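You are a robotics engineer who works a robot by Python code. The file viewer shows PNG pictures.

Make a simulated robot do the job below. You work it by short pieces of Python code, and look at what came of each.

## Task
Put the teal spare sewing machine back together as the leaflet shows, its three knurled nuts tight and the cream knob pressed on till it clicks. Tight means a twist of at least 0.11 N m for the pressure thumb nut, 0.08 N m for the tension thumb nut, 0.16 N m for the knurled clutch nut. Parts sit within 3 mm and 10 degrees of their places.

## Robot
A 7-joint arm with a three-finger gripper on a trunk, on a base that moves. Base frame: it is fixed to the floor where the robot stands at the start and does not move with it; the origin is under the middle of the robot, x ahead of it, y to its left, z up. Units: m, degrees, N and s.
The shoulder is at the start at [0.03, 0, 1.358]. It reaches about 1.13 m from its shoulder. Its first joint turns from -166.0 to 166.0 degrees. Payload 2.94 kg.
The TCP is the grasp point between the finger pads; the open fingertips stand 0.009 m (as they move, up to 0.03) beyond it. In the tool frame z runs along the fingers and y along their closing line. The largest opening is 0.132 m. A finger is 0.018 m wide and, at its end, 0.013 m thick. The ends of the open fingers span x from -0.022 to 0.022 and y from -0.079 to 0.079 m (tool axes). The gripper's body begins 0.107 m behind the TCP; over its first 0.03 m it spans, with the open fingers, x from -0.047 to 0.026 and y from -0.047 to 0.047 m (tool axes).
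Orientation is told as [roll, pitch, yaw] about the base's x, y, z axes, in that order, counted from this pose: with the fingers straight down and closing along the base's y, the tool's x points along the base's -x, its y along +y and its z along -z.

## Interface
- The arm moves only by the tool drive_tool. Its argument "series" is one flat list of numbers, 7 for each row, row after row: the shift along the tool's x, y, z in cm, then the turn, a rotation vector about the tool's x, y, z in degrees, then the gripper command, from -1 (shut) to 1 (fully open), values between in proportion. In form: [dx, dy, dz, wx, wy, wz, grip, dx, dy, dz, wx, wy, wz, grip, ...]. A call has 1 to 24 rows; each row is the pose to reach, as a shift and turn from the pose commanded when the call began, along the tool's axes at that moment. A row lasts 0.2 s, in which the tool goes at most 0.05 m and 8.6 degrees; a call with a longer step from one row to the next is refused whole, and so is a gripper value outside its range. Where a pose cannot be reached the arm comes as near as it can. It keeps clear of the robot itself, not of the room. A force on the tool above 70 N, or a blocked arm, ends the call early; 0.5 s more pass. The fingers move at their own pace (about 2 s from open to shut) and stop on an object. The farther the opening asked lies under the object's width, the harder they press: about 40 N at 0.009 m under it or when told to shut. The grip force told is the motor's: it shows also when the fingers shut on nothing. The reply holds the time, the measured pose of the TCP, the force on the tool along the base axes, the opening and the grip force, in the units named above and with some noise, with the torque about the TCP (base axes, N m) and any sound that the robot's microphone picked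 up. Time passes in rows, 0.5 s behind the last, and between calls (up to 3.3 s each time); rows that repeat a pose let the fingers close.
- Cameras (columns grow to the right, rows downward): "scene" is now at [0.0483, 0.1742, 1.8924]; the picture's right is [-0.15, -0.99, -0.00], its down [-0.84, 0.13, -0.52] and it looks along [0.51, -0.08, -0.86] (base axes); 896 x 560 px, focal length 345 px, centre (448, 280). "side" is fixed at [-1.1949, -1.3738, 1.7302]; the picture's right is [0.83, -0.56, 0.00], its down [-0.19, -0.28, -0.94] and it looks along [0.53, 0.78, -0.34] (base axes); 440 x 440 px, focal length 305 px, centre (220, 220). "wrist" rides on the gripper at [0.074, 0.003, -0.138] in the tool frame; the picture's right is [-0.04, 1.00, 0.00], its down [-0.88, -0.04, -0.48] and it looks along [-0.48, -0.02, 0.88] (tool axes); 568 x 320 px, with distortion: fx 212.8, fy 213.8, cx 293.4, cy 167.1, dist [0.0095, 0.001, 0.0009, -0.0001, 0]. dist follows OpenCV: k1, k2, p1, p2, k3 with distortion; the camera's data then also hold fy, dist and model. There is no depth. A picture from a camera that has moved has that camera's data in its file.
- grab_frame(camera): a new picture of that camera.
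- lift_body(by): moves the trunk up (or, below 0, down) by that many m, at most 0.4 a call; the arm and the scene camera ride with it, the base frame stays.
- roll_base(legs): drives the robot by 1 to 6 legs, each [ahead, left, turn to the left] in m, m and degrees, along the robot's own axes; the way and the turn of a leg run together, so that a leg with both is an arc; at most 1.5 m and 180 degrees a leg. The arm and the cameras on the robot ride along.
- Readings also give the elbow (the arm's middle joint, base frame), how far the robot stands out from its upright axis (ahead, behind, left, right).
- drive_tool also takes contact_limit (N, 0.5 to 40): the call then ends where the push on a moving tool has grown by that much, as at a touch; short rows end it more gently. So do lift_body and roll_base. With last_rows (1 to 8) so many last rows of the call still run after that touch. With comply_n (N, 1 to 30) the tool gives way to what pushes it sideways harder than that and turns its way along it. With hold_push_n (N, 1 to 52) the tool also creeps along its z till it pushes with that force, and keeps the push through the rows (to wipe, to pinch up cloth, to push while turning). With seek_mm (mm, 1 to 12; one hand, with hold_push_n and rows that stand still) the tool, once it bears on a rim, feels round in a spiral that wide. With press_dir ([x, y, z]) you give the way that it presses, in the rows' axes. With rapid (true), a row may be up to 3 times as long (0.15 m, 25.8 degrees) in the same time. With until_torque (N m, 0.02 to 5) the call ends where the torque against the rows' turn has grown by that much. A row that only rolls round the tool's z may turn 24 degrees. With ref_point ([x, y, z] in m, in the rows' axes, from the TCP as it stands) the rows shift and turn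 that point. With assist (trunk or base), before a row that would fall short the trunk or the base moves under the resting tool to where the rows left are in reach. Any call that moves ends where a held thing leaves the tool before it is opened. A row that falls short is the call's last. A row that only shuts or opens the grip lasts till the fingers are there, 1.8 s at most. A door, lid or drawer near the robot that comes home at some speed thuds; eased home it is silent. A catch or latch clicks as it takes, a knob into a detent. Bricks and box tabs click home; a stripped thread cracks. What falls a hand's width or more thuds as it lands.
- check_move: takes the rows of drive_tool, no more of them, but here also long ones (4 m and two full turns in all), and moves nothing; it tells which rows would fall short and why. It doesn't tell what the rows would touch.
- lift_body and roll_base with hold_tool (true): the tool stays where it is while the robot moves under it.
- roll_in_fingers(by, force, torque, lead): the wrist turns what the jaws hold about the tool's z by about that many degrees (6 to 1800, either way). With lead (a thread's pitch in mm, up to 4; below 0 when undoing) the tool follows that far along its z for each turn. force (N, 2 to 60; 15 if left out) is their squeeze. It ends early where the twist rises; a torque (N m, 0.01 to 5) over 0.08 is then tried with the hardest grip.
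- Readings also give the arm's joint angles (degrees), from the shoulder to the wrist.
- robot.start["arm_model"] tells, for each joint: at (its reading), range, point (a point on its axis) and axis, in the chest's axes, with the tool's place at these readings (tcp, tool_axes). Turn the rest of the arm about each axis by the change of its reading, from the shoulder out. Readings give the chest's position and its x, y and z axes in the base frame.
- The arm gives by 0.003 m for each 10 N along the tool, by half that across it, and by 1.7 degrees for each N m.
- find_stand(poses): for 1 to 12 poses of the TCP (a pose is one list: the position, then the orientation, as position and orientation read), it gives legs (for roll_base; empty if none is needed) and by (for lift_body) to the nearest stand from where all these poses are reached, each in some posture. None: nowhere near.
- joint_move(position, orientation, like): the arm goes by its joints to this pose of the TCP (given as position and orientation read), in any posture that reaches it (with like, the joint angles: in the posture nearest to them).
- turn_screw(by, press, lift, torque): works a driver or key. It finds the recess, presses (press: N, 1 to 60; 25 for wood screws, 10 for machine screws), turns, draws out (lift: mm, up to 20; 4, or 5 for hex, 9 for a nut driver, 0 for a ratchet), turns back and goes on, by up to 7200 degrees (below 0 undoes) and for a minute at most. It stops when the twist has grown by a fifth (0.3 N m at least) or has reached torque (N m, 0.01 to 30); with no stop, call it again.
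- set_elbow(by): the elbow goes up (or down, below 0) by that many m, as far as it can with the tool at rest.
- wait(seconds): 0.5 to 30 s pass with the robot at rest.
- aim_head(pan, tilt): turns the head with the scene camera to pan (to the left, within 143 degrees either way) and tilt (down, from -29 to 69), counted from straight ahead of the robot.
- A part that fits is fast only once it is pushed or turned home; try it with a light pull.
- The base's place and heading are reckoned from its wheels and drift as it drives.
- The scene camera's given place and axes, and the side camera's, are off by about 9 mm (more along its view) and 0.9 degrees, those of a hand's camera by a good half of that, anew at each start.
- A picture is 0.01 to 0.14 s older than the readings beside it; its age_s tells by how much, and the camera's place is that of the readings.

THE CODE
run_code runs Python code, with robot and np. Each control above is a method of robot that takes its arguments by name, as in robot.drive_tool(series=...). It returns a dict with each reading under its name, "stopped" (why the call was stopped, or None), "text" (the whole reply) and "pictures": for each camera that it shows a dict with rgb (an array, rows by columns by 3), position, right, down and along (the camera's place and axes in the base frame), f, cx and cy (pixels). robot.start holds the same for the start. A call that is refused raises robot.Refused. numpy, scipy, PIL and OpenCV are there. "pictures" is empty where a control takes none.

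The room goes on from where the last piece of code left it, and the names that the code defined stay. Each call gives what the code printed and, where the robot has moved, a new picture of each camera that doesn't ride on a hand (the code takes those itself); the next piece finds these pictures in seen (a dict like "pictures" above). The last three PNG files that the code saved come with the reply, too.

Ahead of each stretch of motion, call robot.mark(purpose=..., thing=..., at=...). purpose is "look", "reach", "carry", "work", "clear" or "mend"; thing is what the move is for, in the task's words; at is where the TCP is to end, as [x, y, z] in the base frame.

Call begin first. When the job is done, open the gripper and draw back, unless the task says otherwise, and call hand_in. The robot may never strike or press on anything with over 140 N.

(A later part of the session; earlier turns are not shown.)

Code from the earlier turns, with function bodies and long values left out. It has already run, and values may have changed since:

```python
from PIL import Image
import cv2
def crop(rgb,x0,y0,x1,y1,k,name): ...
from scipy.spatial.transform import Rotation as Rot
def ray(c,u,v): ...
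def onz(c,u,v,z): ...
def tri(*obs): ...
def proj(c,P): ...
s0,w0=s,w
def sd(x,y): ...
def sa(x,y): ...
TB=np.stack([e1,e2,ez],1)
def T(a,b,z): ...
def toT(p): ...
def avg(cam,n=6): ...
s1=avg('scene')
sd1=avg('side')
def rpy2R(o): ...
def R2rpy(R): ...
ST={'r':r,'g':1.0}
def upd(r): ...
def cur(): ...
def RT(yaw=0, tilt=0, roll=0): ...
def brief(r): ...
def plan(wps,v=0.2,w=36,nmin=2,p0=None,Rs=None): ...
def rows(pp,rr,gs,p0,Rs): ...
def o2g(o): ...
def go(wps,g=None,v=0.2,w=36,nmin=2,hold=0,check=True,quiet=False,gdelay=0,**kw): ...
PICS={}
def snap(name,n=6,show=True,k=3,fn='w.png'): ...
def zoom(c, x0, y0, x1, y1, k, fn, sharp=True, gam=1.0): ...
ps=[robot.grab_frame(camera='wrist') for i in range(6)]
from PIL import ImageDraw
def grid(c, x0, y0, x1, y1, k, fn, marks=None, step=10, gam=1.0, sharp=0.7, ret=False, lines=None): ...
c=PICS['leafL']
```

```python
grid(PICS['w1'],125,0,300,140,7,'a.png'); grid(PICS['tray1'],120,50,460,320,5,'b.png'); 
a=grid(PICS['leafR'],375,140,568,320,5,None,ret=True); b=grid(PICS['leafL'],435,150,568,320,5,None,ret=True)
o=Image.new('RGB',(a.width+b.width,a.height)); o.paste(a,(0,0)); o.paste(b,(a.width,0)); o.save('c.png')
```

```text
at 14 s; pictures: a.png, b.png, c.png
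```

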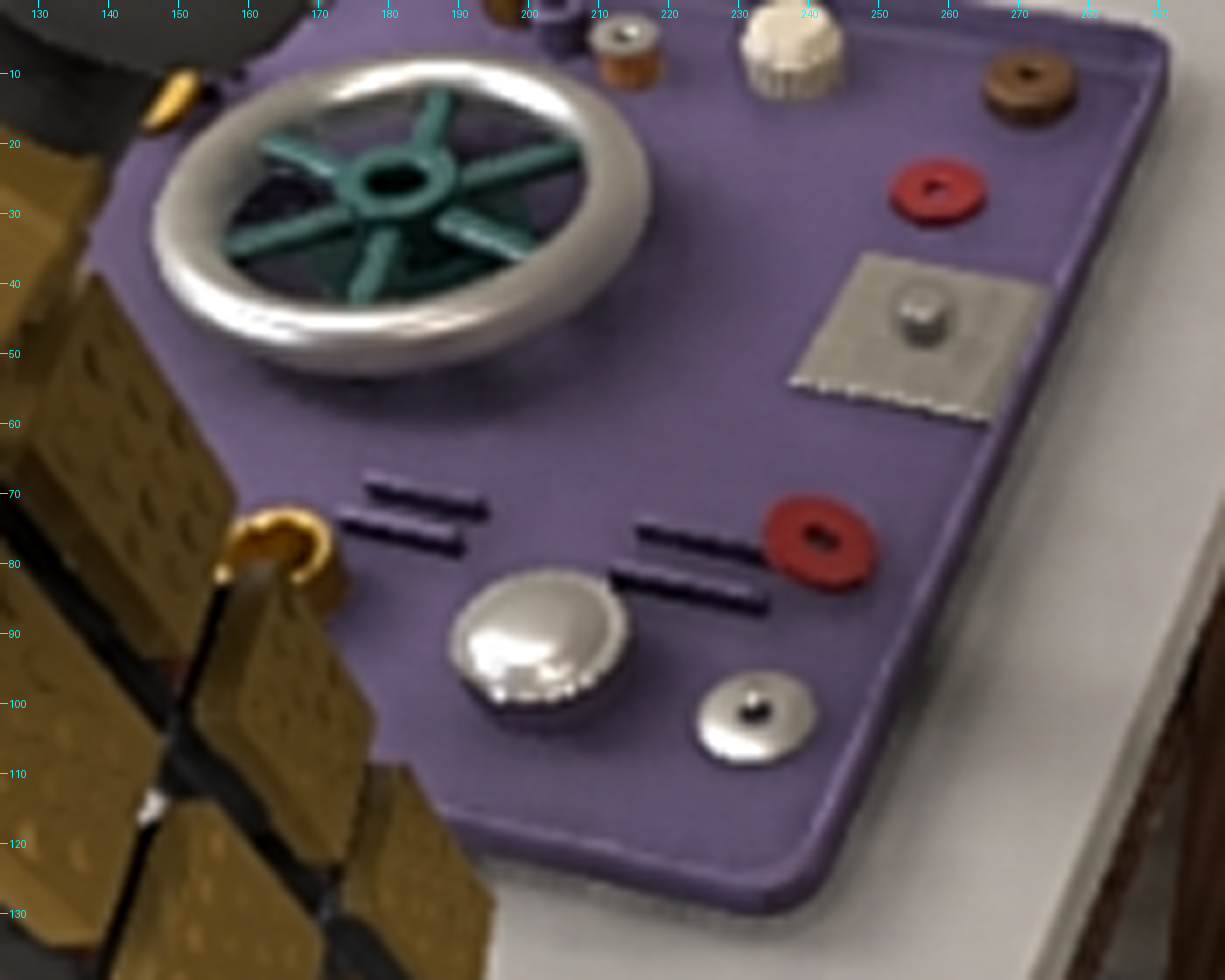

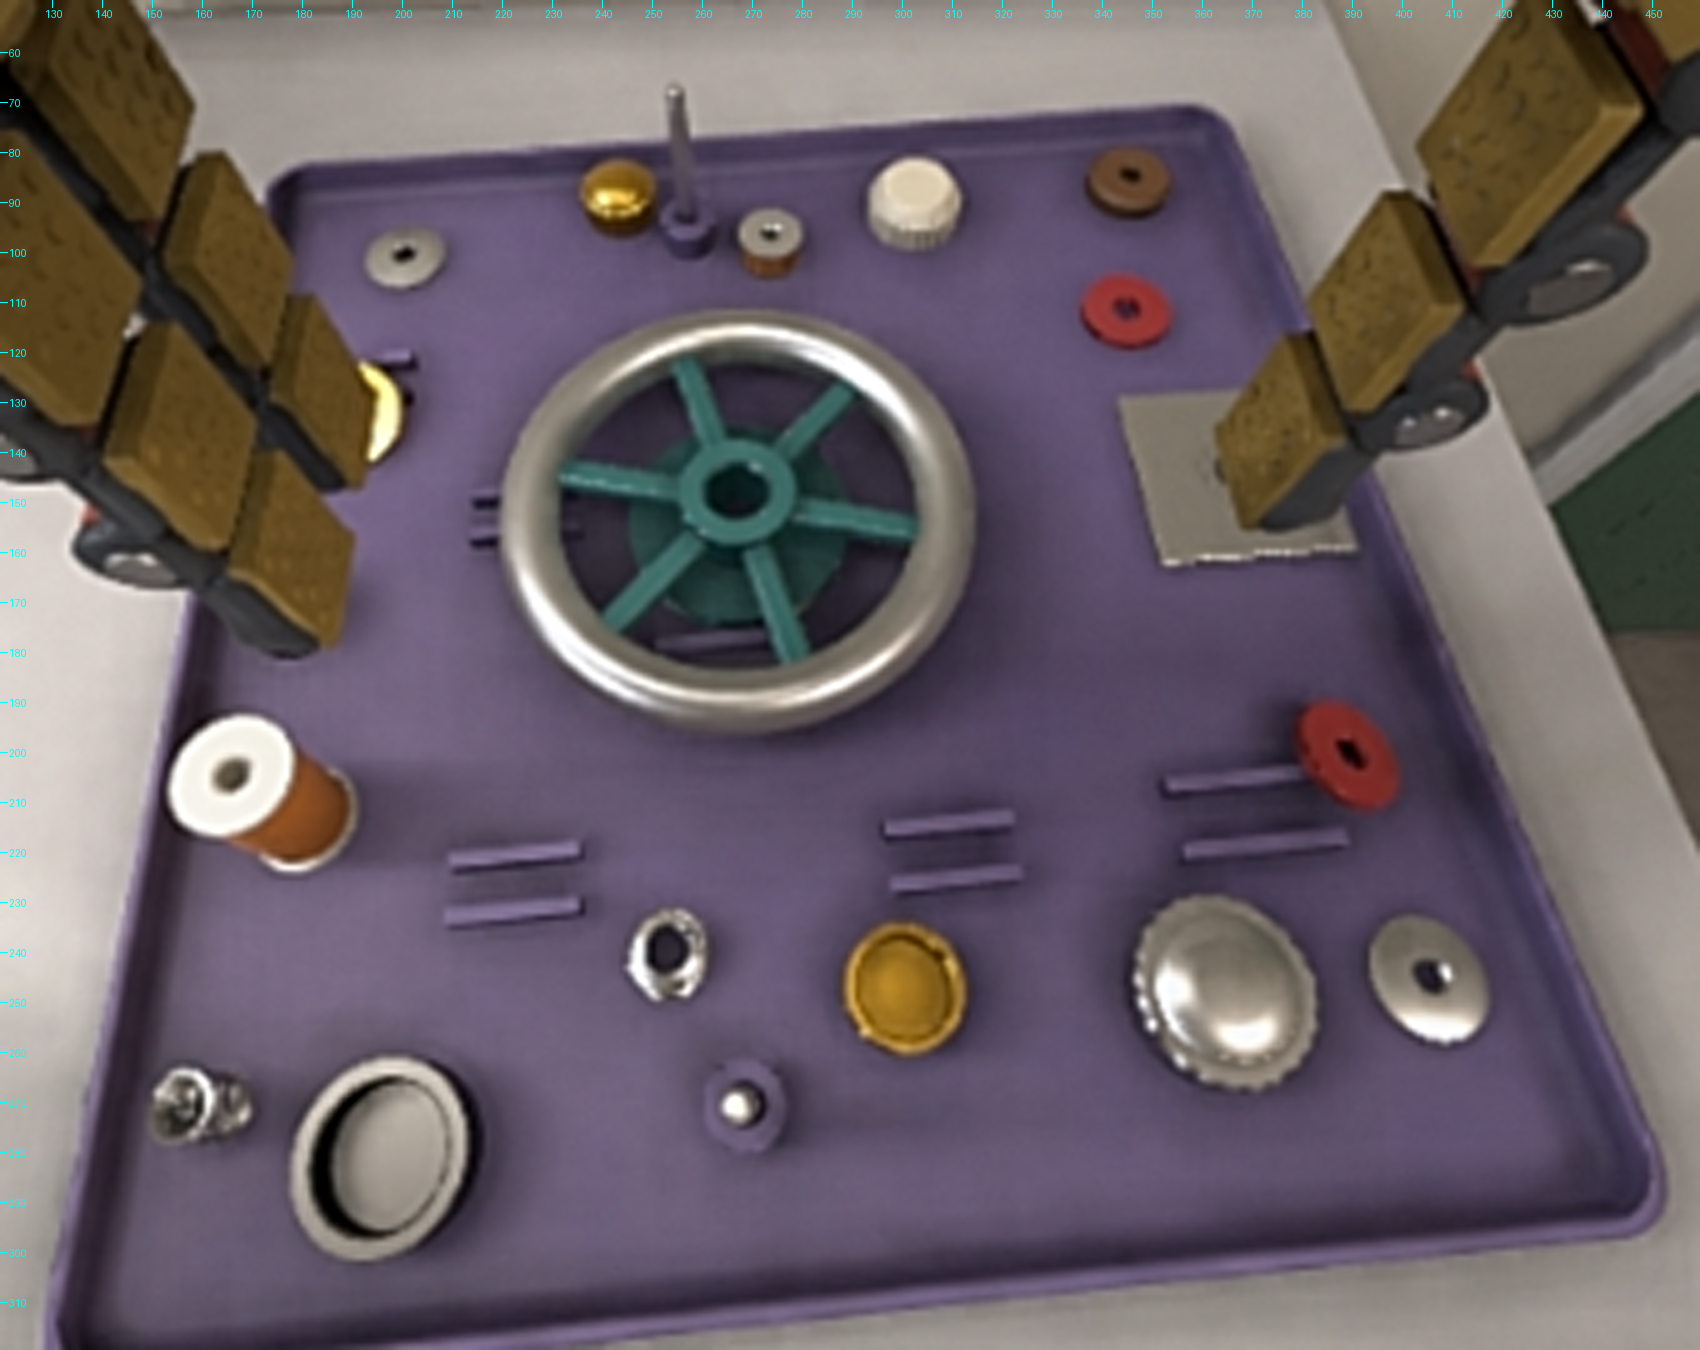

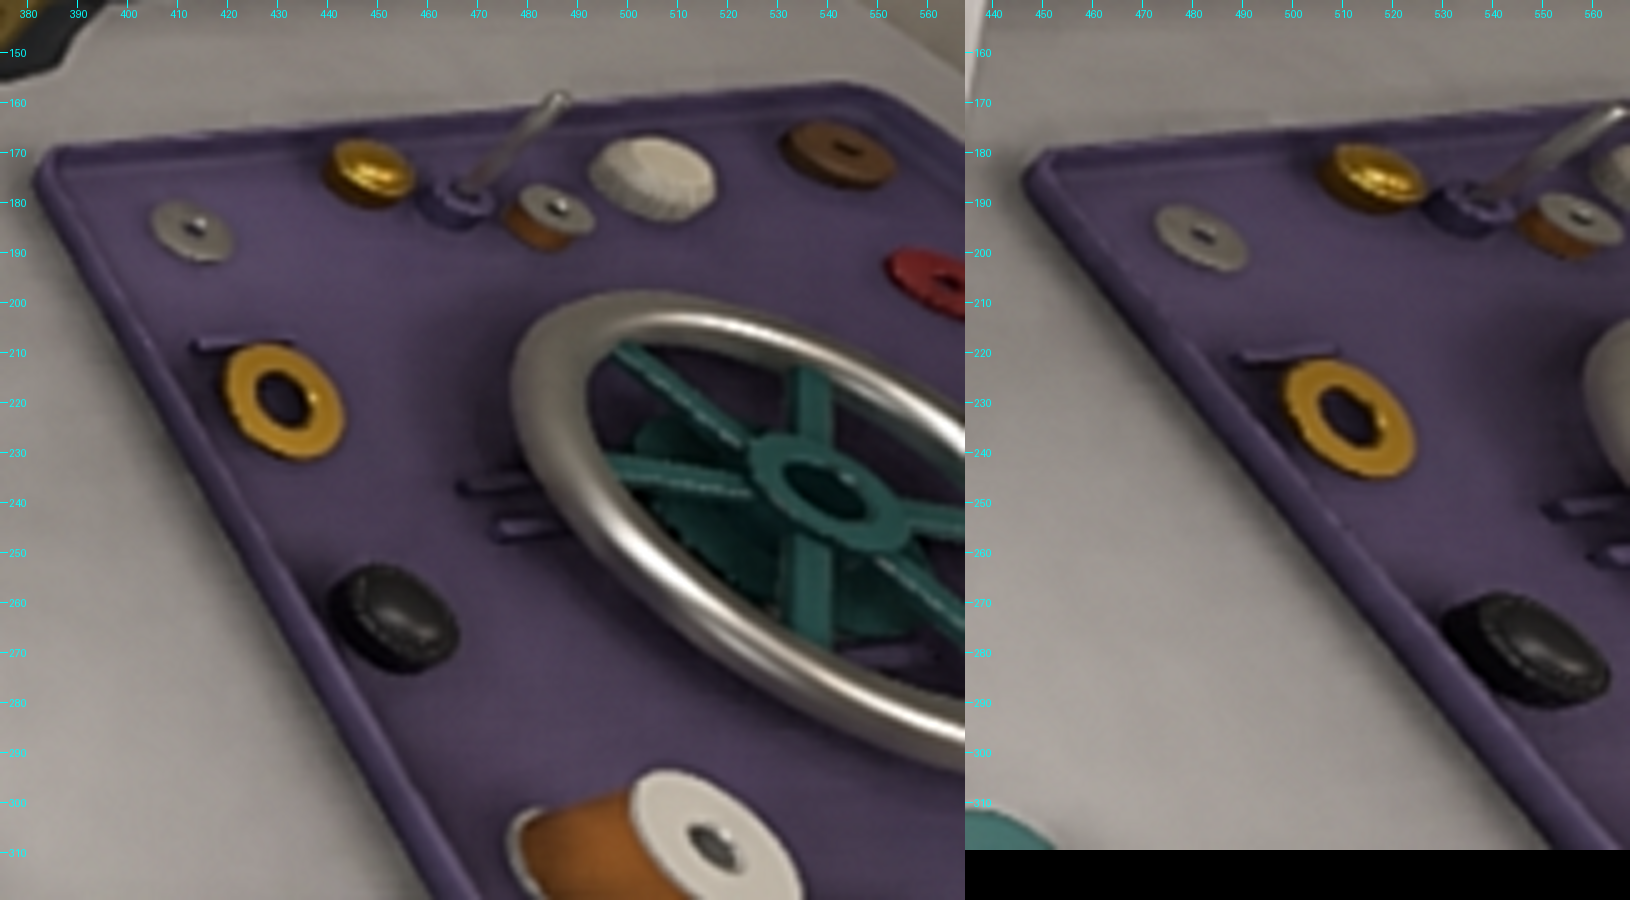

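```python
from scipy.optimize import least_squares
KM=np.array([[212.8,0,293.4],[0,213.8,167.1],[0,0,1.]]); DM=np.array(w0['dist'],float)
def camR(c):
    U,_,Vt=np.linalg.svd(np.stack([c['right'],c['down'],c['along']],1)); return U@Vt
Rm0=Rot.from_matrix(np.array([c['R'].T@camR(c) for c in PICS.values()])).mean().as_matrix(); tm0=np.array([0.074,0.003,-0.138])
def hand(c):
    R=camR(c)@Rm0.T; return np.array(c['position'])-R@tm0,R
CAL={'x':np.zeros(6)}
def mount(x=None):
    x=CAL['x'] if x is None else x
    return tm0+x[:3],Rot.from_rotvec(x[3:6]).as_matrix()@Rm0
def pcam(X):
    x,y=X[:,0]/X[:,2],X[:,1]/X[:,2]; k1,k2,p1,p2,k3=DM; r2=x*x+y*y; g=1+k1*r2+k2*r2**2
    x,y=x*g+2*p1*x*y+p2*(r2+2*x*x),y*g+p1*(r2+2*y*y)+2*p2*x*y
    return np.stack([567-(x*212.8+293.4),319-(y*213.8+167.1)],1)
def pjt(P,x=None):   # tool-frame points -> upright px
    t,R=mount(x); return pcam((np.atleast_2d(P)-t)@R)
def pj(c,PT,x=None): # table-frame points -> upright px
    p,R=hand(c); return pjt((np.atleast_2d(PT)@TB.T-p)@R,x)
def rayt(u,v):
    t,R=mount(); x,y=cv2.undistortPoints(np.array([[[567-u,319-v]]],float),KM,DM)[0,0]
    d=R@np.array([x,y,1.]); return t,d/np.linalg.norm(d)
def rayT(c,u,v):
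    p,R=hand(c); o,d=rayt(u,v); return toT(p+R@o),toT(R@d)
def onT(c,u,v,val,ax=2):
    o,d=rayT(c,u,v); return o+d*(val-o[ax])/d[ax]
def ont(u,v,val,ax=2):
    o,d=rayt(u,v); return o+d*(val-o[ax])/d[ax]
def triT(obs):
    A=np.zeros((3,3));b=np.zeros(3)
    for k,(u,v) in obs.items():
        o,d=rayT(PICS[k],u,v);M=np.eye(3)-np.outer(d,d);A+=M;b+=M@o
    return np.linalg.solve(A,b)
OBS={}
def add(view,x0,y0,k,**pts):
    for n,(X,Y) in pts.items(): OBS.setdefault(n,{})[view]=(x0+X/k-.5,y0+Y/k-.5)
add('w1',125,0,7,hub=(396,180),bob=(626,36),brown=(1029,73),feltF=(937,188),plFL=(866,253),plNL=(789,383),feltN=(820,538),discN=(755,709),rA1=(367,487),rA2=(488,510),rA3=(340,518),rA4=(465,545),rB1=(637,531),rB3=(610,575),rB4=(768,603))
add('tray1',120,50,5,hub=(737,489),bob=(771,233),brown=(1130,174),feltF=(1126,309),plFL=(1118,397),plNL=(1165,565),feltN=(1350,752),discN=(1433,974),rA1=(884,828),rA2=(1013,818),rA3=(891,883),rA4=(1022,872),rB1=(1163,785),rB3=(1183,851),rB4=(1346,837),discF=(404,254),pinF=(675,90),spool=(231,774),rC1=(472,500),rC3=(472,541))
add('leafR',375,140,5,discF=(194,229),pinF=(561,98),bob=(558,207),brown=(846,149),feltF=(950,284),hub=(826,491),spool=(714,849),rC1=(457,488),rC3=(495,530),washer=(283,400),black=(399,616))
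add('leafL',435,150,5,discF=(238,235),pinF=(652,112),bob=(616,217),washer=(385,417),rC1=(578,511),rC3=(625,556),black=(580,648))
# leaflet matches
def up(c): return np.ascontiguousarray(c['rgb'][::-1,::-1])
A=cv2.cvtColor(up(PICS['leafR']),cv2.COLOR_RGB2GRAY); B=cv2.cvtColor(up(PICS['leafL']),cv2.COLOR_RGB2GRAY)
src=np.float32([(165,757),(1022,710),(777,120),(797,548)])/3; dst=np.float32([(410,797),(1265,749),(1085,176),(1058,593)])/3
H=cv2.getPerspectiveTransform(dst,src); Bw=cv2.warpPerspective(B,H,(568,320),flags=cv2.INTER_CUBIC)
pts=np.float32([(658,295),(655,236),(690,465),(708,512),(750,415),(795,375),(880,480),(940,495),(655,600),(770,625),(640,655),(830,635),(960,630),(840,557),(290,680),(205,715),(375,587),(440,660),(505,670),(745,150),(790,150),(680,155),(600,85),(780,80),(695,380),(760,378)])/3
p2,stt,er=cv2.calcOpticalFlowPyrLK(A,Bw,pts[:,None],None,winSize=(15,15),maxLevel=1)
p2o=cv2.perspectiveTransform(p2,np.linalg.inv(H))[:,0]
for i,(a,b) in enumerate(zip(pts,p2o)): OBS['L%d'%i]={'leafR':tuple(a),'leafL':tuple(b)}
FP=np.array([[.022,.066,.009],[.004,.066,.009],[-.004,.066,.009],[-.022,.066,.009],[.009,-.066,.009],[-.009,-.066,.009]]); FO=np.array([(186.5,178.5),(190,157),(191.7,146.7),(194.7,129),(368.5,155),(362.5,136.5)])
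print(pjt(FP)-FO)
def BA(wf=0.5,verbose=True,extra=None):
    names=[n for n in OBS if len(OBS[n])>1]; P0=np.array([triT(OBS[n]) for n in names])
    views=sorted({v for n in names for v in OBS[n]})
    idx={v:[i for i,n in enumerate(names) if v in OBS[n]] for v in views}
    uv={v:np.array([OBS[names[i]][v] for i in idx[v]]) for v in views}
    def f(z):
        x=z[:6];P=z[6:].reshape(-1,3)
        rr=[((pj(PICS[v],P[idx[v]],x)-uv[v])/0.3).ravel() for v in views]
        rr.append((wf*(pjt(FP,x)-FO)/0.5).ravel()); rr.append(x[:3]/0.004); rr.append(x[3:]/0.01)
        if extra: rr.append(extra(x))
        return np.concatenate(rr)
    sol=least_squares(f,np.r_[CAL['x'],P0.ravel()],loss='soft_l1',x_scale=1e-3)
    x=sol.x[:6];P=sol.x[6:].reshape(-1,3); C=np.linalg.inv(sol.jac.T@sol.jac)
    print('mm',x[:3]*1e3,'deg',np.degrees(x[3:]),'sd',np.sqrt(np.diag(C))[:3]*1e3,np.degrees(np.sqrt(np.diag(C))[3:6]))
    for v in views:
        e=pj(PICS[v],P[idx[v]],x)-uv[v]; print(v,len(e),'rms',np.sqrt((e**2).mean(0)),'mean',e.mean(0))
    print('fing',(pjt(FP,x)-FO).ravel())
    return x,dict(zip(names,P))
x,PT_=BA(0)
x,PT_=BA(1)
for n,p in PT_.items():
    if n[0]!='L': print(n,p)
```

```text
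[[-3.9254 10.9303]
 [-3.6146  9.4409]
 [-3.7541 10.2913]
 [-3.5035  8.2416]
 [-7.7252 10.4822]
 [-7.1067  8.4067]]
mm [0.0724 3.1779 2.4879] deg [-0.1607 -0.8038 -0.0261] sd [2.7159 3.1166 2.1943] [0.1539 0.2514 0.0772]
leafL 33 rms [0.1035 0.318 ] mean [ 0.0432 -0.0054]
leafR 37 rms [0.6889 1.7521] mean [-0.2513 -0.2182]
tray1 20 rms [0.3817 0.3743] mean [ 0.1556 -0.027 ]
w1 15 rms [0.2357 0.1605] mean [-0.0621 -0.0017]
fing [-0.0519 12.6232  0.2316 10.8605  0.0763 11.6281  0.2852  9.4609 -1.4088 11.709  -1.3006  9.4291]
mm [5.2337 2.8326 6.6977] deg [-0.4722 -0.2198 -0.1623] sd [0.4289 0.4038 0.4115] [0.1079 0.1399 0.0386]
leafL 33 rms [0.1015 0.3391] mean [ 0.0398 -0.0064]
leafR 37 rms [0.8126 1.7501] mean [-0.2968 -0.2073]
tray1 20 rms [0.3386 0.332 ] mean [ 0.1778 -0.1489]
w1 15 rms [0.2219 0.1614] mean [-0.1357  0.0455]
fing [-0.0494  1.236   0.2125 -0.0998  0.0505  0.8302  0.2495 -1.0217 -0.1195  0.6957  0.0156 -1.3275]
hub [ 0.8133 -0.0152  0.8035]
bob [ 0.9174 -0.0276  0.7898]
brown [ 0.938  -0.1504  0.7893]
feltF [ 0.8855 -0.1404  0.7834]
plFL [ 0.8542 -0.1312  0.7811]
plNL [ 0.7967 -0.133   0.7818]
feltN [ 0.7413 -0.1659  0.787 ]
discN [ 0.6903 -0.1712  0.7837]
rA1 [ 0.7278 -0.0482  0.7818]
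rA2 [ 0.7293 -0.0807  0.7817]
rA3 [ 0.7147 -0.0487  0.7829]
rA4 [ 0.7165 -0.0811  0.7816]
rB1 [ 0.7357 -0.1193  0.7816]
rB3 [ 0.7194 -0.1205  0.7825]
rB4 [ 0.7214 -0.1606  0.7834]
discF [0.92   0.0947 0.7827]
pinF [ 0.9252 -0.0001  0.8397]
spool [0.736  0.0964 0.8223]
rC1 [0.8269 0.0638 0.7803]
rC3 [0.8147 0.0626 0.7803]
washer [0.8558 0.0962 0.7813]
black [0.7914 0.1052 0.7882]
at 14 s; pictures: none, as the robot has not moved
```

```python
CAL['x']=x
for n in list(OBS):
    if len(OBS[n])>1:
        P=triT(OBS[n]); e=max(np.linalg.norm(pj(PICS[v],P)[0]-OBS[n][v]) for v in OBS[n])
        if e>1.3: print('drop',n,e); OBS.pop(n)
x,PT_=BA(1); CAL['x']=x
def sb(X,Y): return (510+X/8-.5,190+Y/8-.5)
def sA(X,Y): return (335+X/6-.5,90+Y/6-.5)
so={'hub':sb(508,387),'bob':sb(544,213),'brown':sb(862,221),'feltF':sb(835,332),'plFL':sb(810,402),'plNL':sb(820,519),'discN':sb(944,782),'discF':sb(227,168),'spool':sb(201,472),'washer':sb(192,283),'pinF':sb(510,102)}
lf={'lTR':triT({'leafR':(1058/3-.5,22/3-.5),'tray1':(0,0)}) if 0 else None}
Pw=[PT_[n] for n in so]; uv=[so[n] for n in so]
for n,a in [('L19',sA(745,228)),('L20',sA(780,228)),('L5',sA(757,424)),('L16',None),('L0',sA(650,338))]:
    if a and n in PT_: Pw.append(PT_[n]); uv.append(a)
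Pw=np.array(Pw)@TB.T; uv=np.array(uv)
def adj(c,z):
    d=dict(c); Rr=Rot.from_rotvec(z[3:]).as_matrix()
    d['position']=c['position']+z[:3]
    for k in ['right','down','along']: d[k]=Rr@c[k]
    return d
sol=least_squares(lambda z:np.r_[((proj(adj(s1,z),Pw)-uv)/0.4).ravel(),z[:3]/0.008,z[3:]/0.015],np.zeros(6),loss='soft_l1',x_scale=1e-3)
print(sol.x,(proj(adj(s1,sol.x),Pw)-uv).round(1).ravel())
S1=adj(s1,sol.x)
def sT(X,Y,val,ax=2):
    o,d=ray(S1,*sA(X,Y)); o,d=toT(o),toT(d); return o+d*(val-o[ax])/d[ax]
print('bed bottom',sT(90,1068,.776),sT(740,1187,.776))
for z in (0.81,0.815,0.82): print(z,'bed top NL',sT(60,1017,z),'NR',sT(745,1147,z),'race',sT(165,892,z),'needle',sT(280,905,z),'back',sT(450,785,z), 'left',sT(85,870,z),'right',sT(810,1000,z))
print('leaflet',PT_['L19'],PT_['L11'],PT_['L15'])
```

```text
drop bob 1.3022843572396763
drop rC1 1.6251322625582332
drop rC3 2.4543359937964415
drop L5 6.061870538911234
mm [5.5216 2.7622 6.7937] deg [-0.4681 -0.3148 -0.2024] sd [0.4477 0.4217 0.4266] [0.1139 0.1489 0.04  ]
leafL 29 rms [0.0773 0.2335] mean [ 0.0202 -0.0415]
leafR 33 rms [0.3927 0.2303] mean [-0.1092  0.0663]
tray1 17 rms [0.2832 0.1802] mean [ 0.1375 -0.085 ]
w1 14 rms [0.2056 0.1573] mean [-0.0989  0.029 ]
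fing [-0.0885  1.1064  0.2056 -0.1984  0.0565  0.7463  0.2817 -1.0713 -0.177   0.7078 -0.0359 -1.2924]
Traceback (most recent call last):
  File "code14", line 12, in <module>
    Pw=[PT_[n] for n in so]; uv=[so[n] for n in so]
        ~~~^^^
KeyError: 'bob'
at 14 s; pictures: none, as the robot has not moved
```

```python
so.pop('bob')
Pw=[PT_[n] for n in so]; uv=[so[n] for n in so]
for n,a in [('L19',sA(745,228)),('L20',sA(780,228)),('L0',sA(650,338))]:
    if a and n in PT_: Pw.append(PT_[n]); uv.append(a)
Pw=np.array(Pw)@TB.T; uv=np.array(uv)
def adj(c,z):
    d=dict(c); Rr=Rot.from_rotvec(z[3:]).as_matrix()
    d['position']=c['position']+z[:3]
    for k in ['right','down','along']: d[k]=Rr@c[k]
    return d
sol=least_squares(lambda z:np.r_[((proj(adj(s1,z),Pw)-uv)/0.4).ravel(),z[:3]/0.008,z[3:]/0.015],np.zeros(6),loss='soft_l1',x_scale=1e-3)
print(sol.x,(proj(adj(s1,sol.x),Pw)-uv).round(1).ravel())
S1=adj(s1,sol.x)
def sT(X,Y,val,ax=2):
    o,d=ray(S1,*sA(X,Y)); o,d=toT(o),toT(d); return o+d*(val-o[ax])/d[ax]
print('bed bottom',sT(90,1068,.776),sT(740,1187,.776))
for z in (0.81,0.815,0.82): print(z,'bed top NL',sT(60,1017,z),'NR',sT(745,1147,z),'race',sT(165,892,z),'needle',sT(280,905,z),'back',sT(450,785,z), 'left',sT(85,870,z),'right',sT(810,1000,z))
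for e in (0.68,0.69):
  print(e,[(n,sT(*a,e,0)) for n,a in dict(bar=(196,533),barb=(207,592),boss1=(389,630),boss2=(538,654),wind=(708,692),shaft=(922,800)).items()])
print('leaflet',PT_['L19'],PT_['L11'],PT_['L15'])
```

```text
[-0.0114  0.0065  0.0126 -0.0013  0.0003  0.0018] [ 0.4  0.5  0.2  0.5 -0.   0.1 -0.  -0.7 -0.1 -0.2 -0.1 -0.2 -0.4  0.  -0.2  0.2  1.7  1.1  0.1 -0.9 -0.2 -0.3  0.1  0.8 -0.1 -0.5]
bed bottom [0.5897 0.6041 0.776 ] [0.5927 0.2858 0.776 ]
0.81 bed top NL [0.5943 0.6119 0.81  ] NR [0.5941 0.2846 0.81  ] race [0.675  0.5893 0.81  ] needle [0.6795 0.5321 0.81  ] back [0.7706 0.4725 0.81  ] left [0.6794 0.6322 0.81  ] right [0.6799 0.271  0.81  ]
0.815 bed top NL [0.5913 0.6093 0.815 ] NR [0.5911 0.2841 0.815 ] race [0.6715 0.5869 0.815 ] needle [0.676  0.5301 0.815 ] back [0.7665 0.4709 0.815 ] left [0.6759 0.6296 0.815 ] right [0.6764 0.2706 0.815 ]
0.82 bed top NL [0.5883 0.6068 0.82  ] NR [0.5881 0.2837 0.82  ] race [0.668  0.5845 0.82  ] needle [0.6725 0.5281 0.82  ] back [0.7624 0.4692 0.82  ] left [0.6724 0.6269 0.82  ] right [0.6729 0.2703 0.82  ]
0.68 [('bar', array([0.68  , 0.5256, 1.0446])), ('barb', array([0.68  , 0.5275, 1.0136])), ('boss1', array([0.68  , 0.4522, 1.009 ])), ('boss2', array([0.68  , 0.391 , 1.0092])), ('wind', array([0.68  , 0.3223, 1.0036])), ('shaft', array([0.68  , 0.233 , 0.9618]))]
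0.69 [('bar', array([0.69  , 0.5312, 1.0346])), ('barb', array([0.69  , 0.5332, 1.0031])), ('boss1', array([0.69  , 0.4566, 0.9984])), ('boss2', array([0.69  , 0.3942, 0.9986])), ('wind', array([0.69  , 0.3243, 0.9929])), ('shaft', array([0.69  , 0.2335, 0.9503]))]
leaflet [0.9659 0.3669 1.0068] [0.8601 0.34   0.8197] [0.8444 0.6394 0.8009]
at 14 s; pictures: none, as the robot has not moved
```

```python
a=grid(s0,590,90,760,150,8,None,ret=True,gam=1.3); b=grid(s1,650,0,820,50,8,None,ret=True,gam=1.3)
o=Image.new('RGB',(a.width,a.height+b.height)); o.paste(a,(0,0)); o.paste(b,(0,a.height)); o.save('a.png')
grid(avg('side'),280,120,440,250,9,'b.png')
```

```text
at 14 s; pictures: a.png, b.png
```

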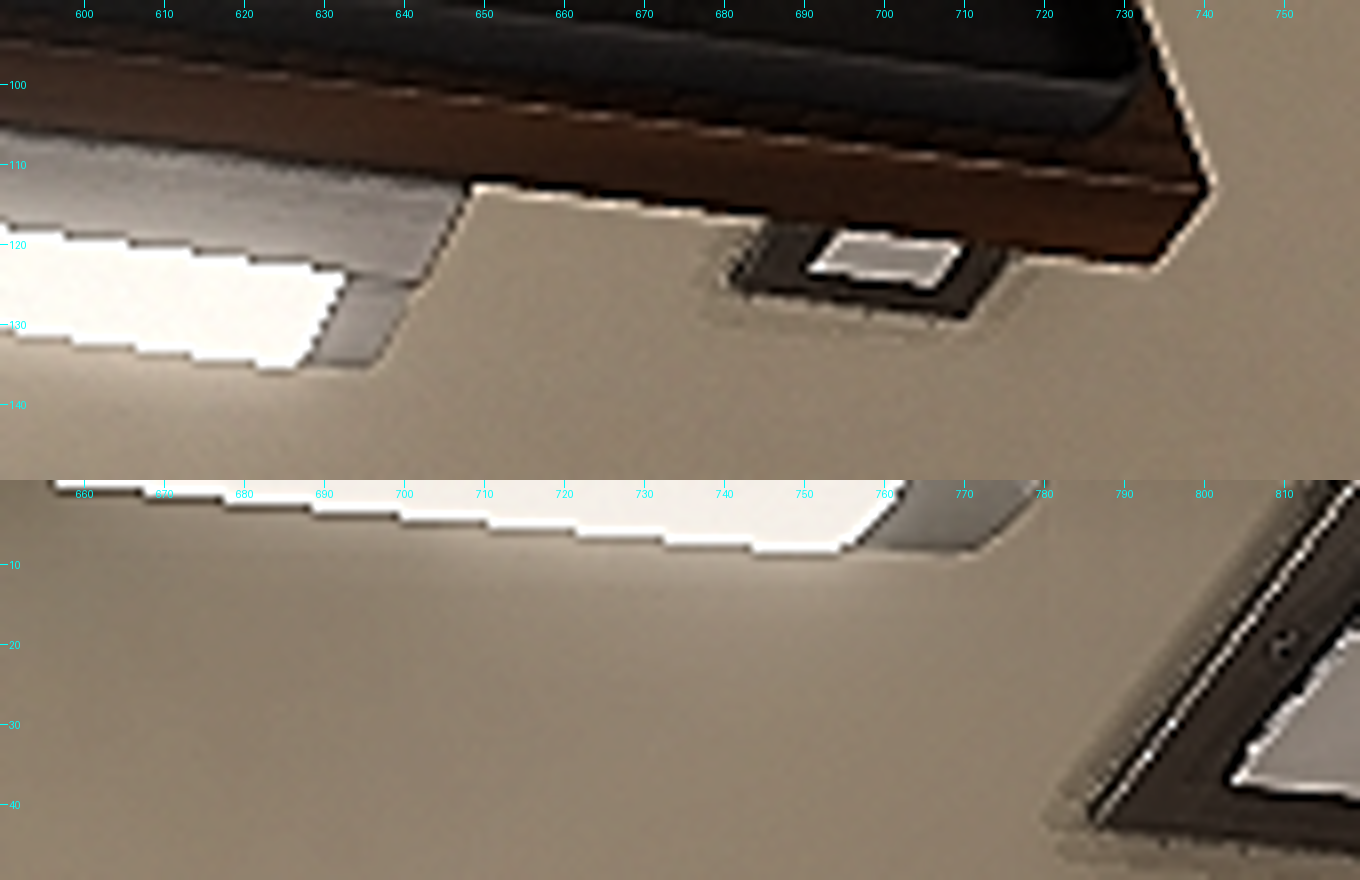

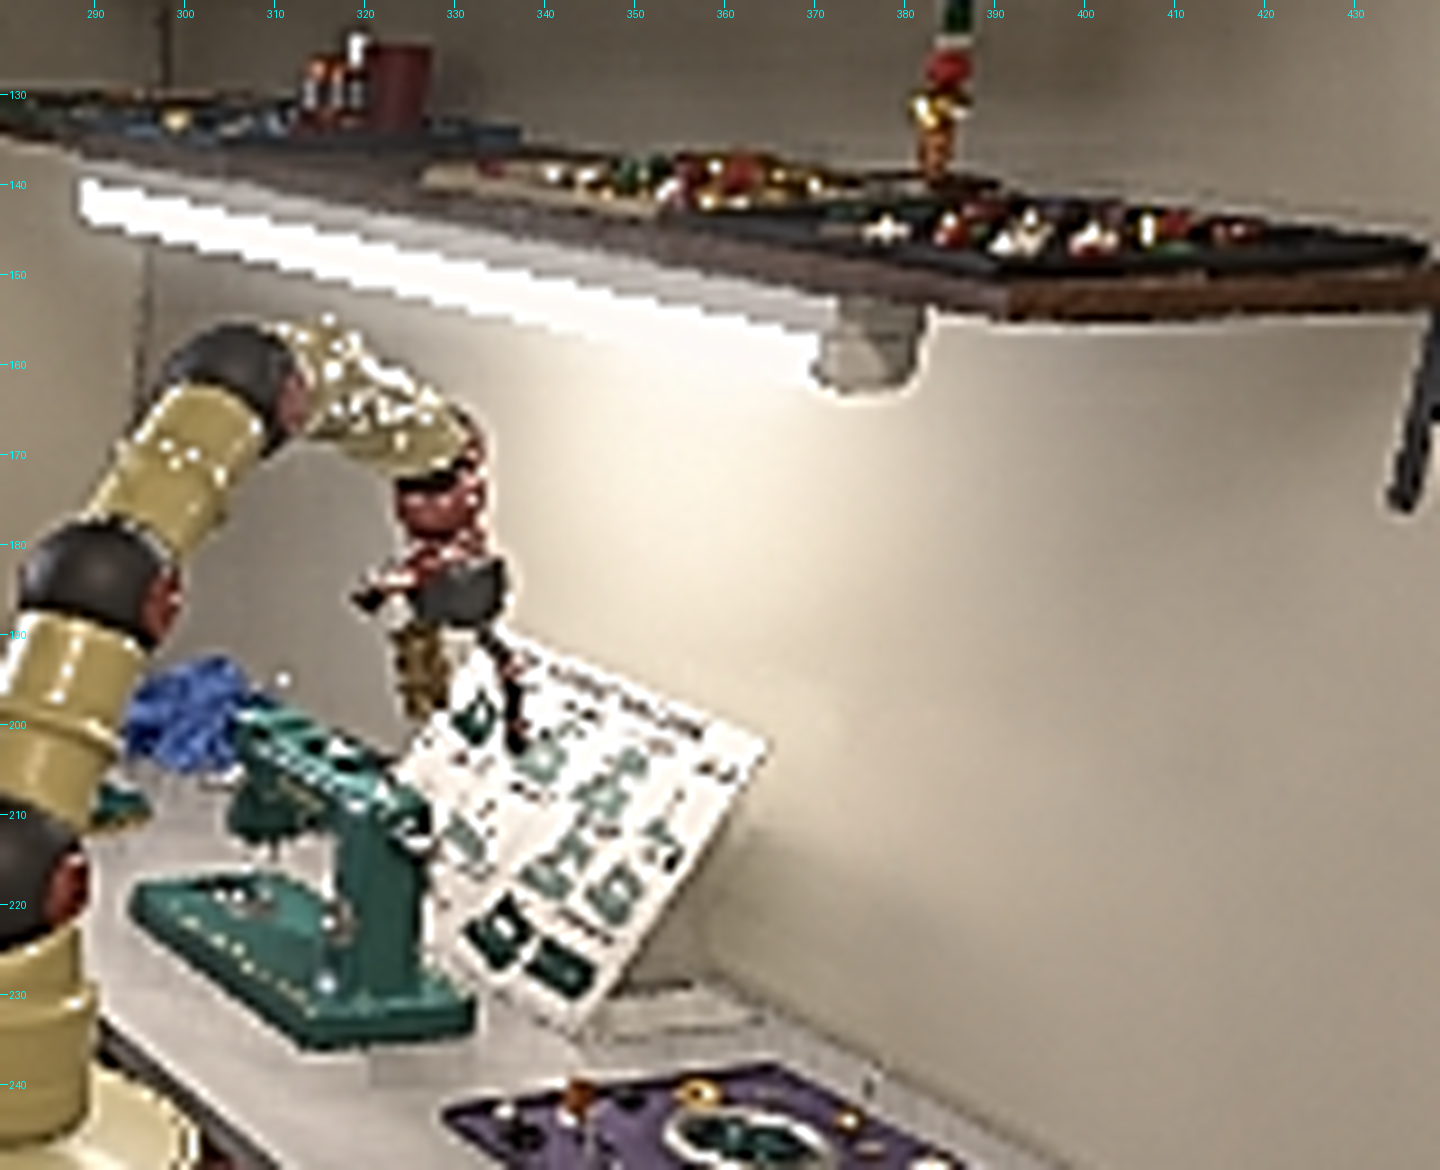

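```python
S0=adj(s0,sol.x)
p,e=tri((S0,636,135),(S1,771,8.5)); print(toT(p),e)
p,e=tri((S0,636,135),(S1,771,8.5),(sd1,372.5,162)); print(toT(p),e)
p,e=tri((S0,734,122.5),(sd1,391.5,155)); print(toT(p),e)
p,e=tri((S0,162,75),(sd1,289,144)); print(toT(p),e)
```

```text
[ 0.7305 -0.0858  1.4068] [0.0003 0.0003]
[ 0.7106 -0.0773  1.4222] [0.0021 0.0088 0.0103]
[ 0.6965 -0.2363  1.4902] [0.0066 0.0066]
[0.6962 1.0914 1.4241] [0.0021 0.0021]
at 14 s; pictures: none, as the robot has not moved
```

```python
robot.mark(purpose='look',thing='sewing machine (bobbin pocket and studs), on the way to the parts',at=list(T(0.60,0.53,1.03)))
go([(T(0.75,0.49,1.065),RT(0,16)),(T(0.66,0.52,1.065),RT(0,12)),(T(0.60,0.53,1.03),RT(0,8))])
c=snap('m1',n=12)
```

```text
t 16.1 T [0.5998 0.5312 1.0295] rpy [0.1, -8.3, -21.0] F [0.0, 0.2, 0.3] M [0.01, 0.01, -0.02] open 0.1318 gf 0.1 
   q [-30.8, 16.4, 18.9, 79.4, -7.3, 60.1, 55.2] elbT [0.3176 0.2119 1.4317] stop None
   >> joints allow a turn about the tool's z of: [110.0, -220.0]
at 16 s; pictures: scene, side, w.png
```

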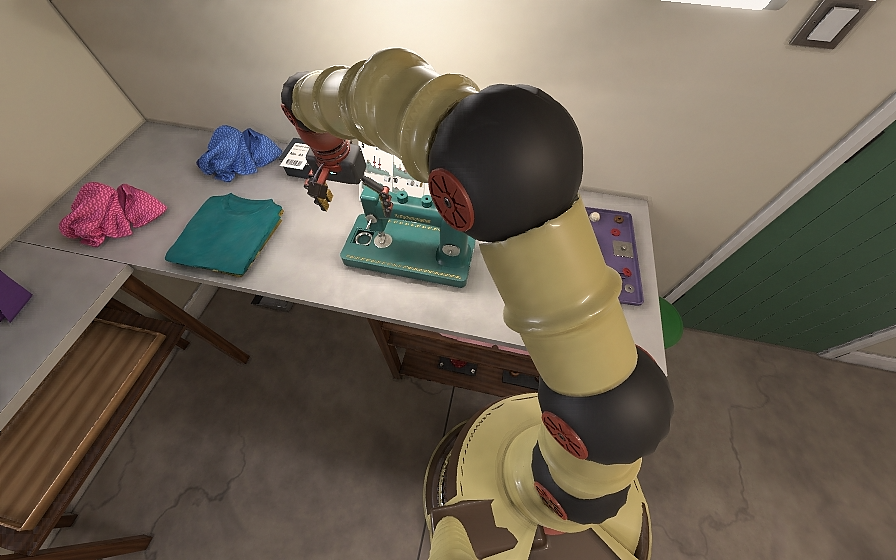

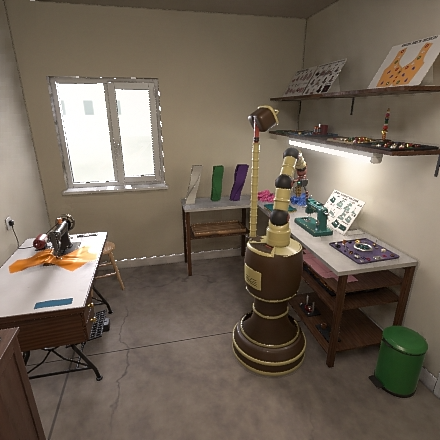

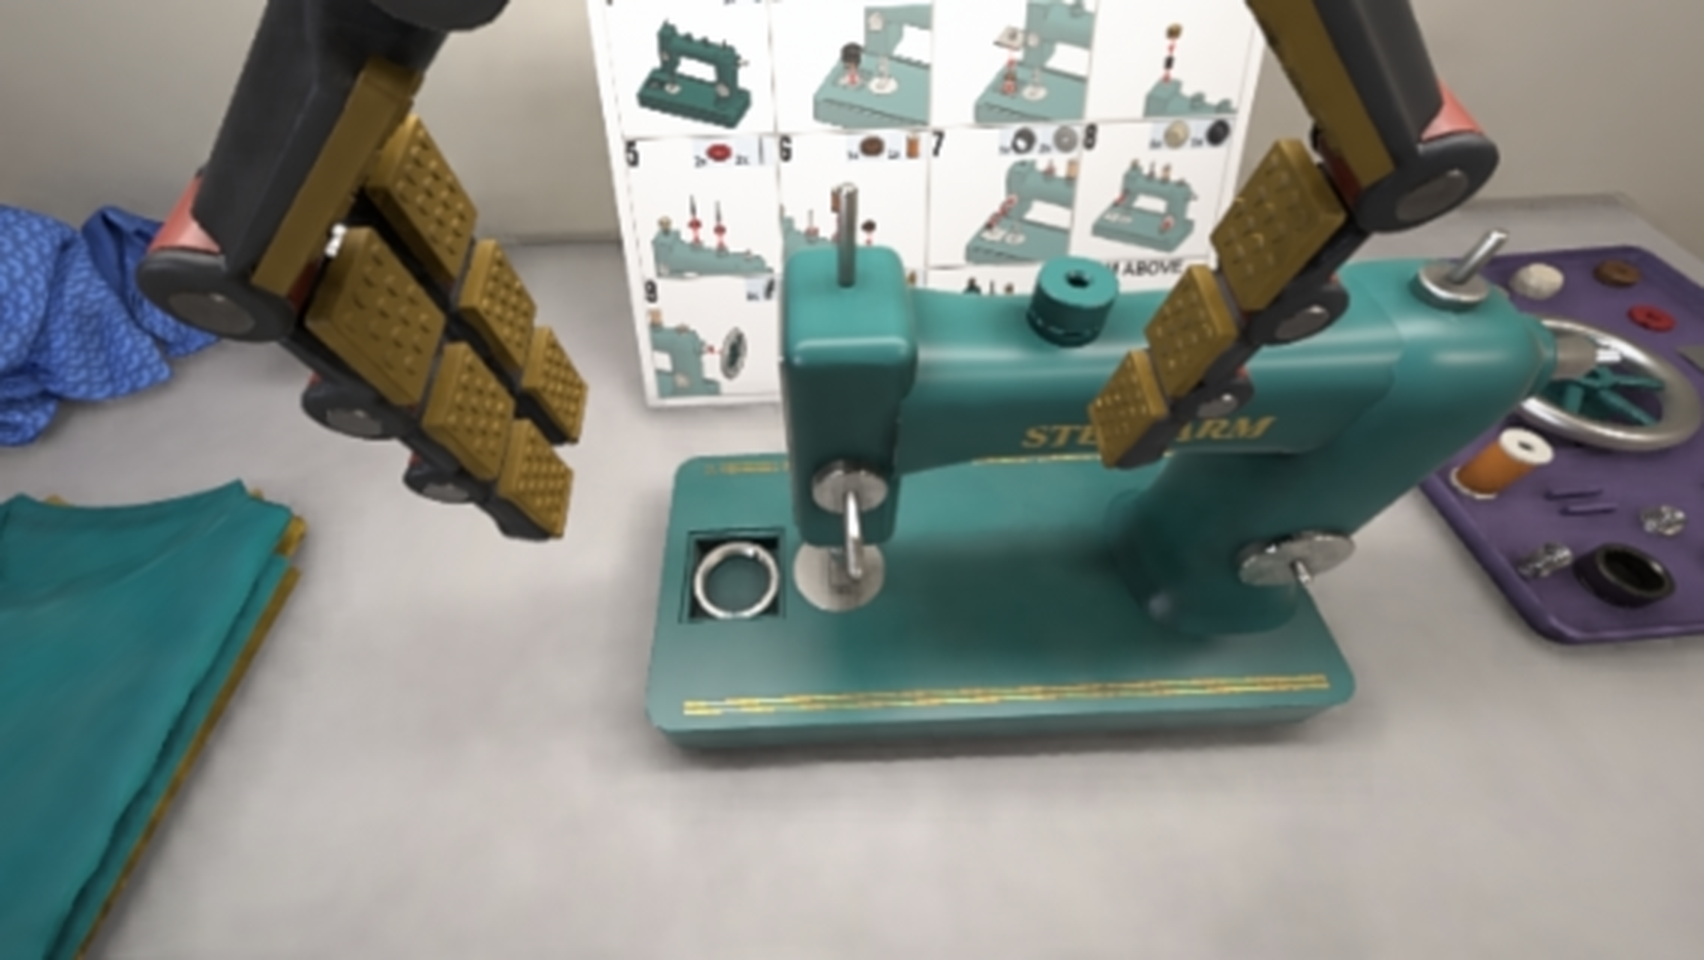

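```python
robot.mark(purpose='reach',thing='steel hook cup',at=list(T(0.60,0.27,0.98)))
go([(T(0.595,0.27,0.98),RT(-15,10))])
c=snap('m2',n=12)
```

```text
t 18.1 T [0.5942 0.2703 0.98  ] rpy [0.2, -9.4, -36.2] F [0.5, -0.8, -0.1] M [0.02, 0.02, 0.0] open 0.1318 gf 0.0 
   q [-11.6, -6.6, 28.2, 107.6, -9.7, 44.6, 54.5] elbT [0.2606 0.0896 1.4738] stop None
   >> joints allow a turn about the tool's z of: [110.0, -220.0]
at 18 s; pictures: scene, side, w.png
```

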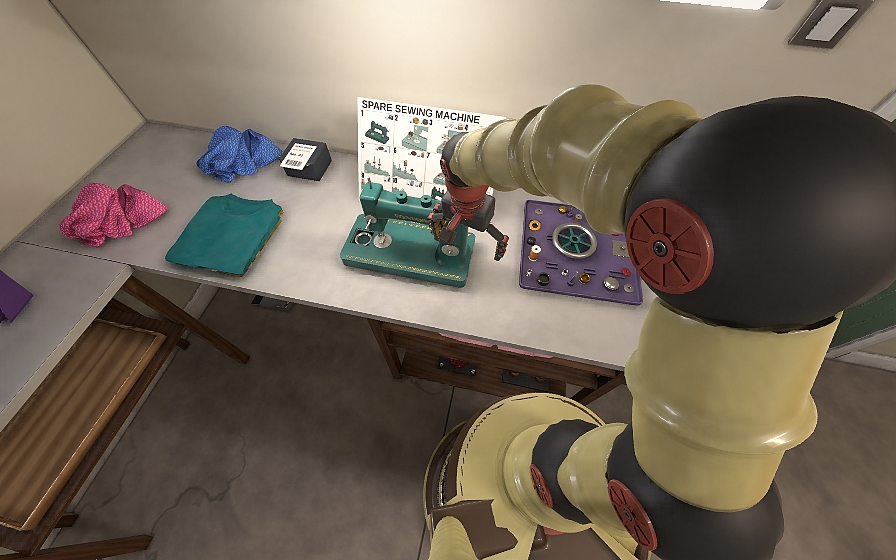

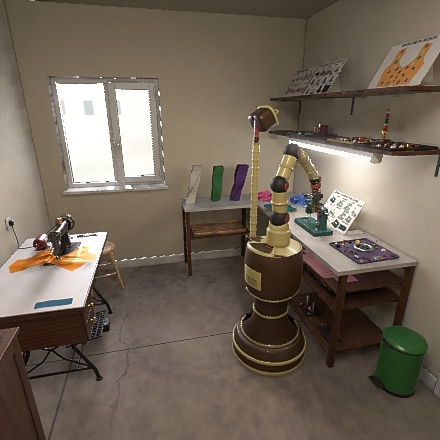

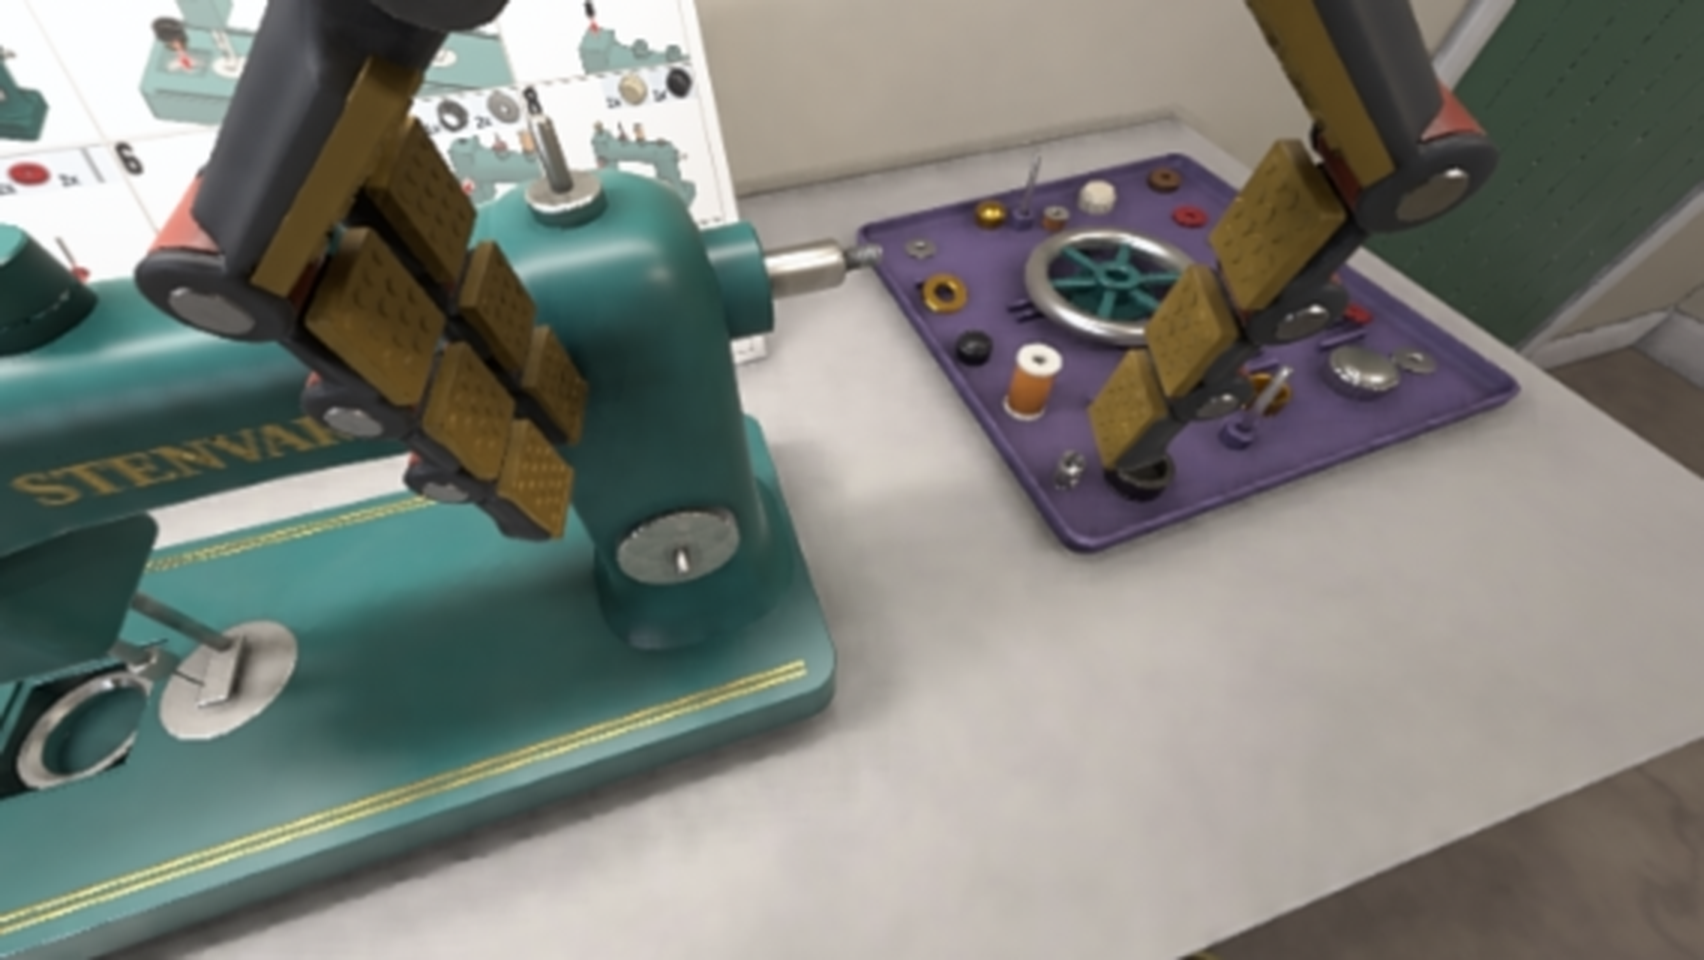

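```python
def side(ims,fn):
    o=Image.new('RGB',(sum(i.width for i in ims),max(i.height for i in ims))); x=0
    for i in ims: o.paste(i,(x,0)); x+=i.width
    o.save(fn)
def G(v,x0,y0,x1,y1,k,**kw): return grid(PICS[v] if isinstance(v,str) else v,x0,y0,x1,y1,k,None,ret=True,**kw)
side([G('m1',210,50,380,255,6)],'a.png')
side([G('m1',400,65,568,240,5),G('m2',160,25,310,225,5)],'b.png')
side([G('m2',0,190,110,280,7),G('m2',280,45,420,190,6)],'c.png')
```

```text
at 18 s; pictures: a.png, b.png, c.png
```

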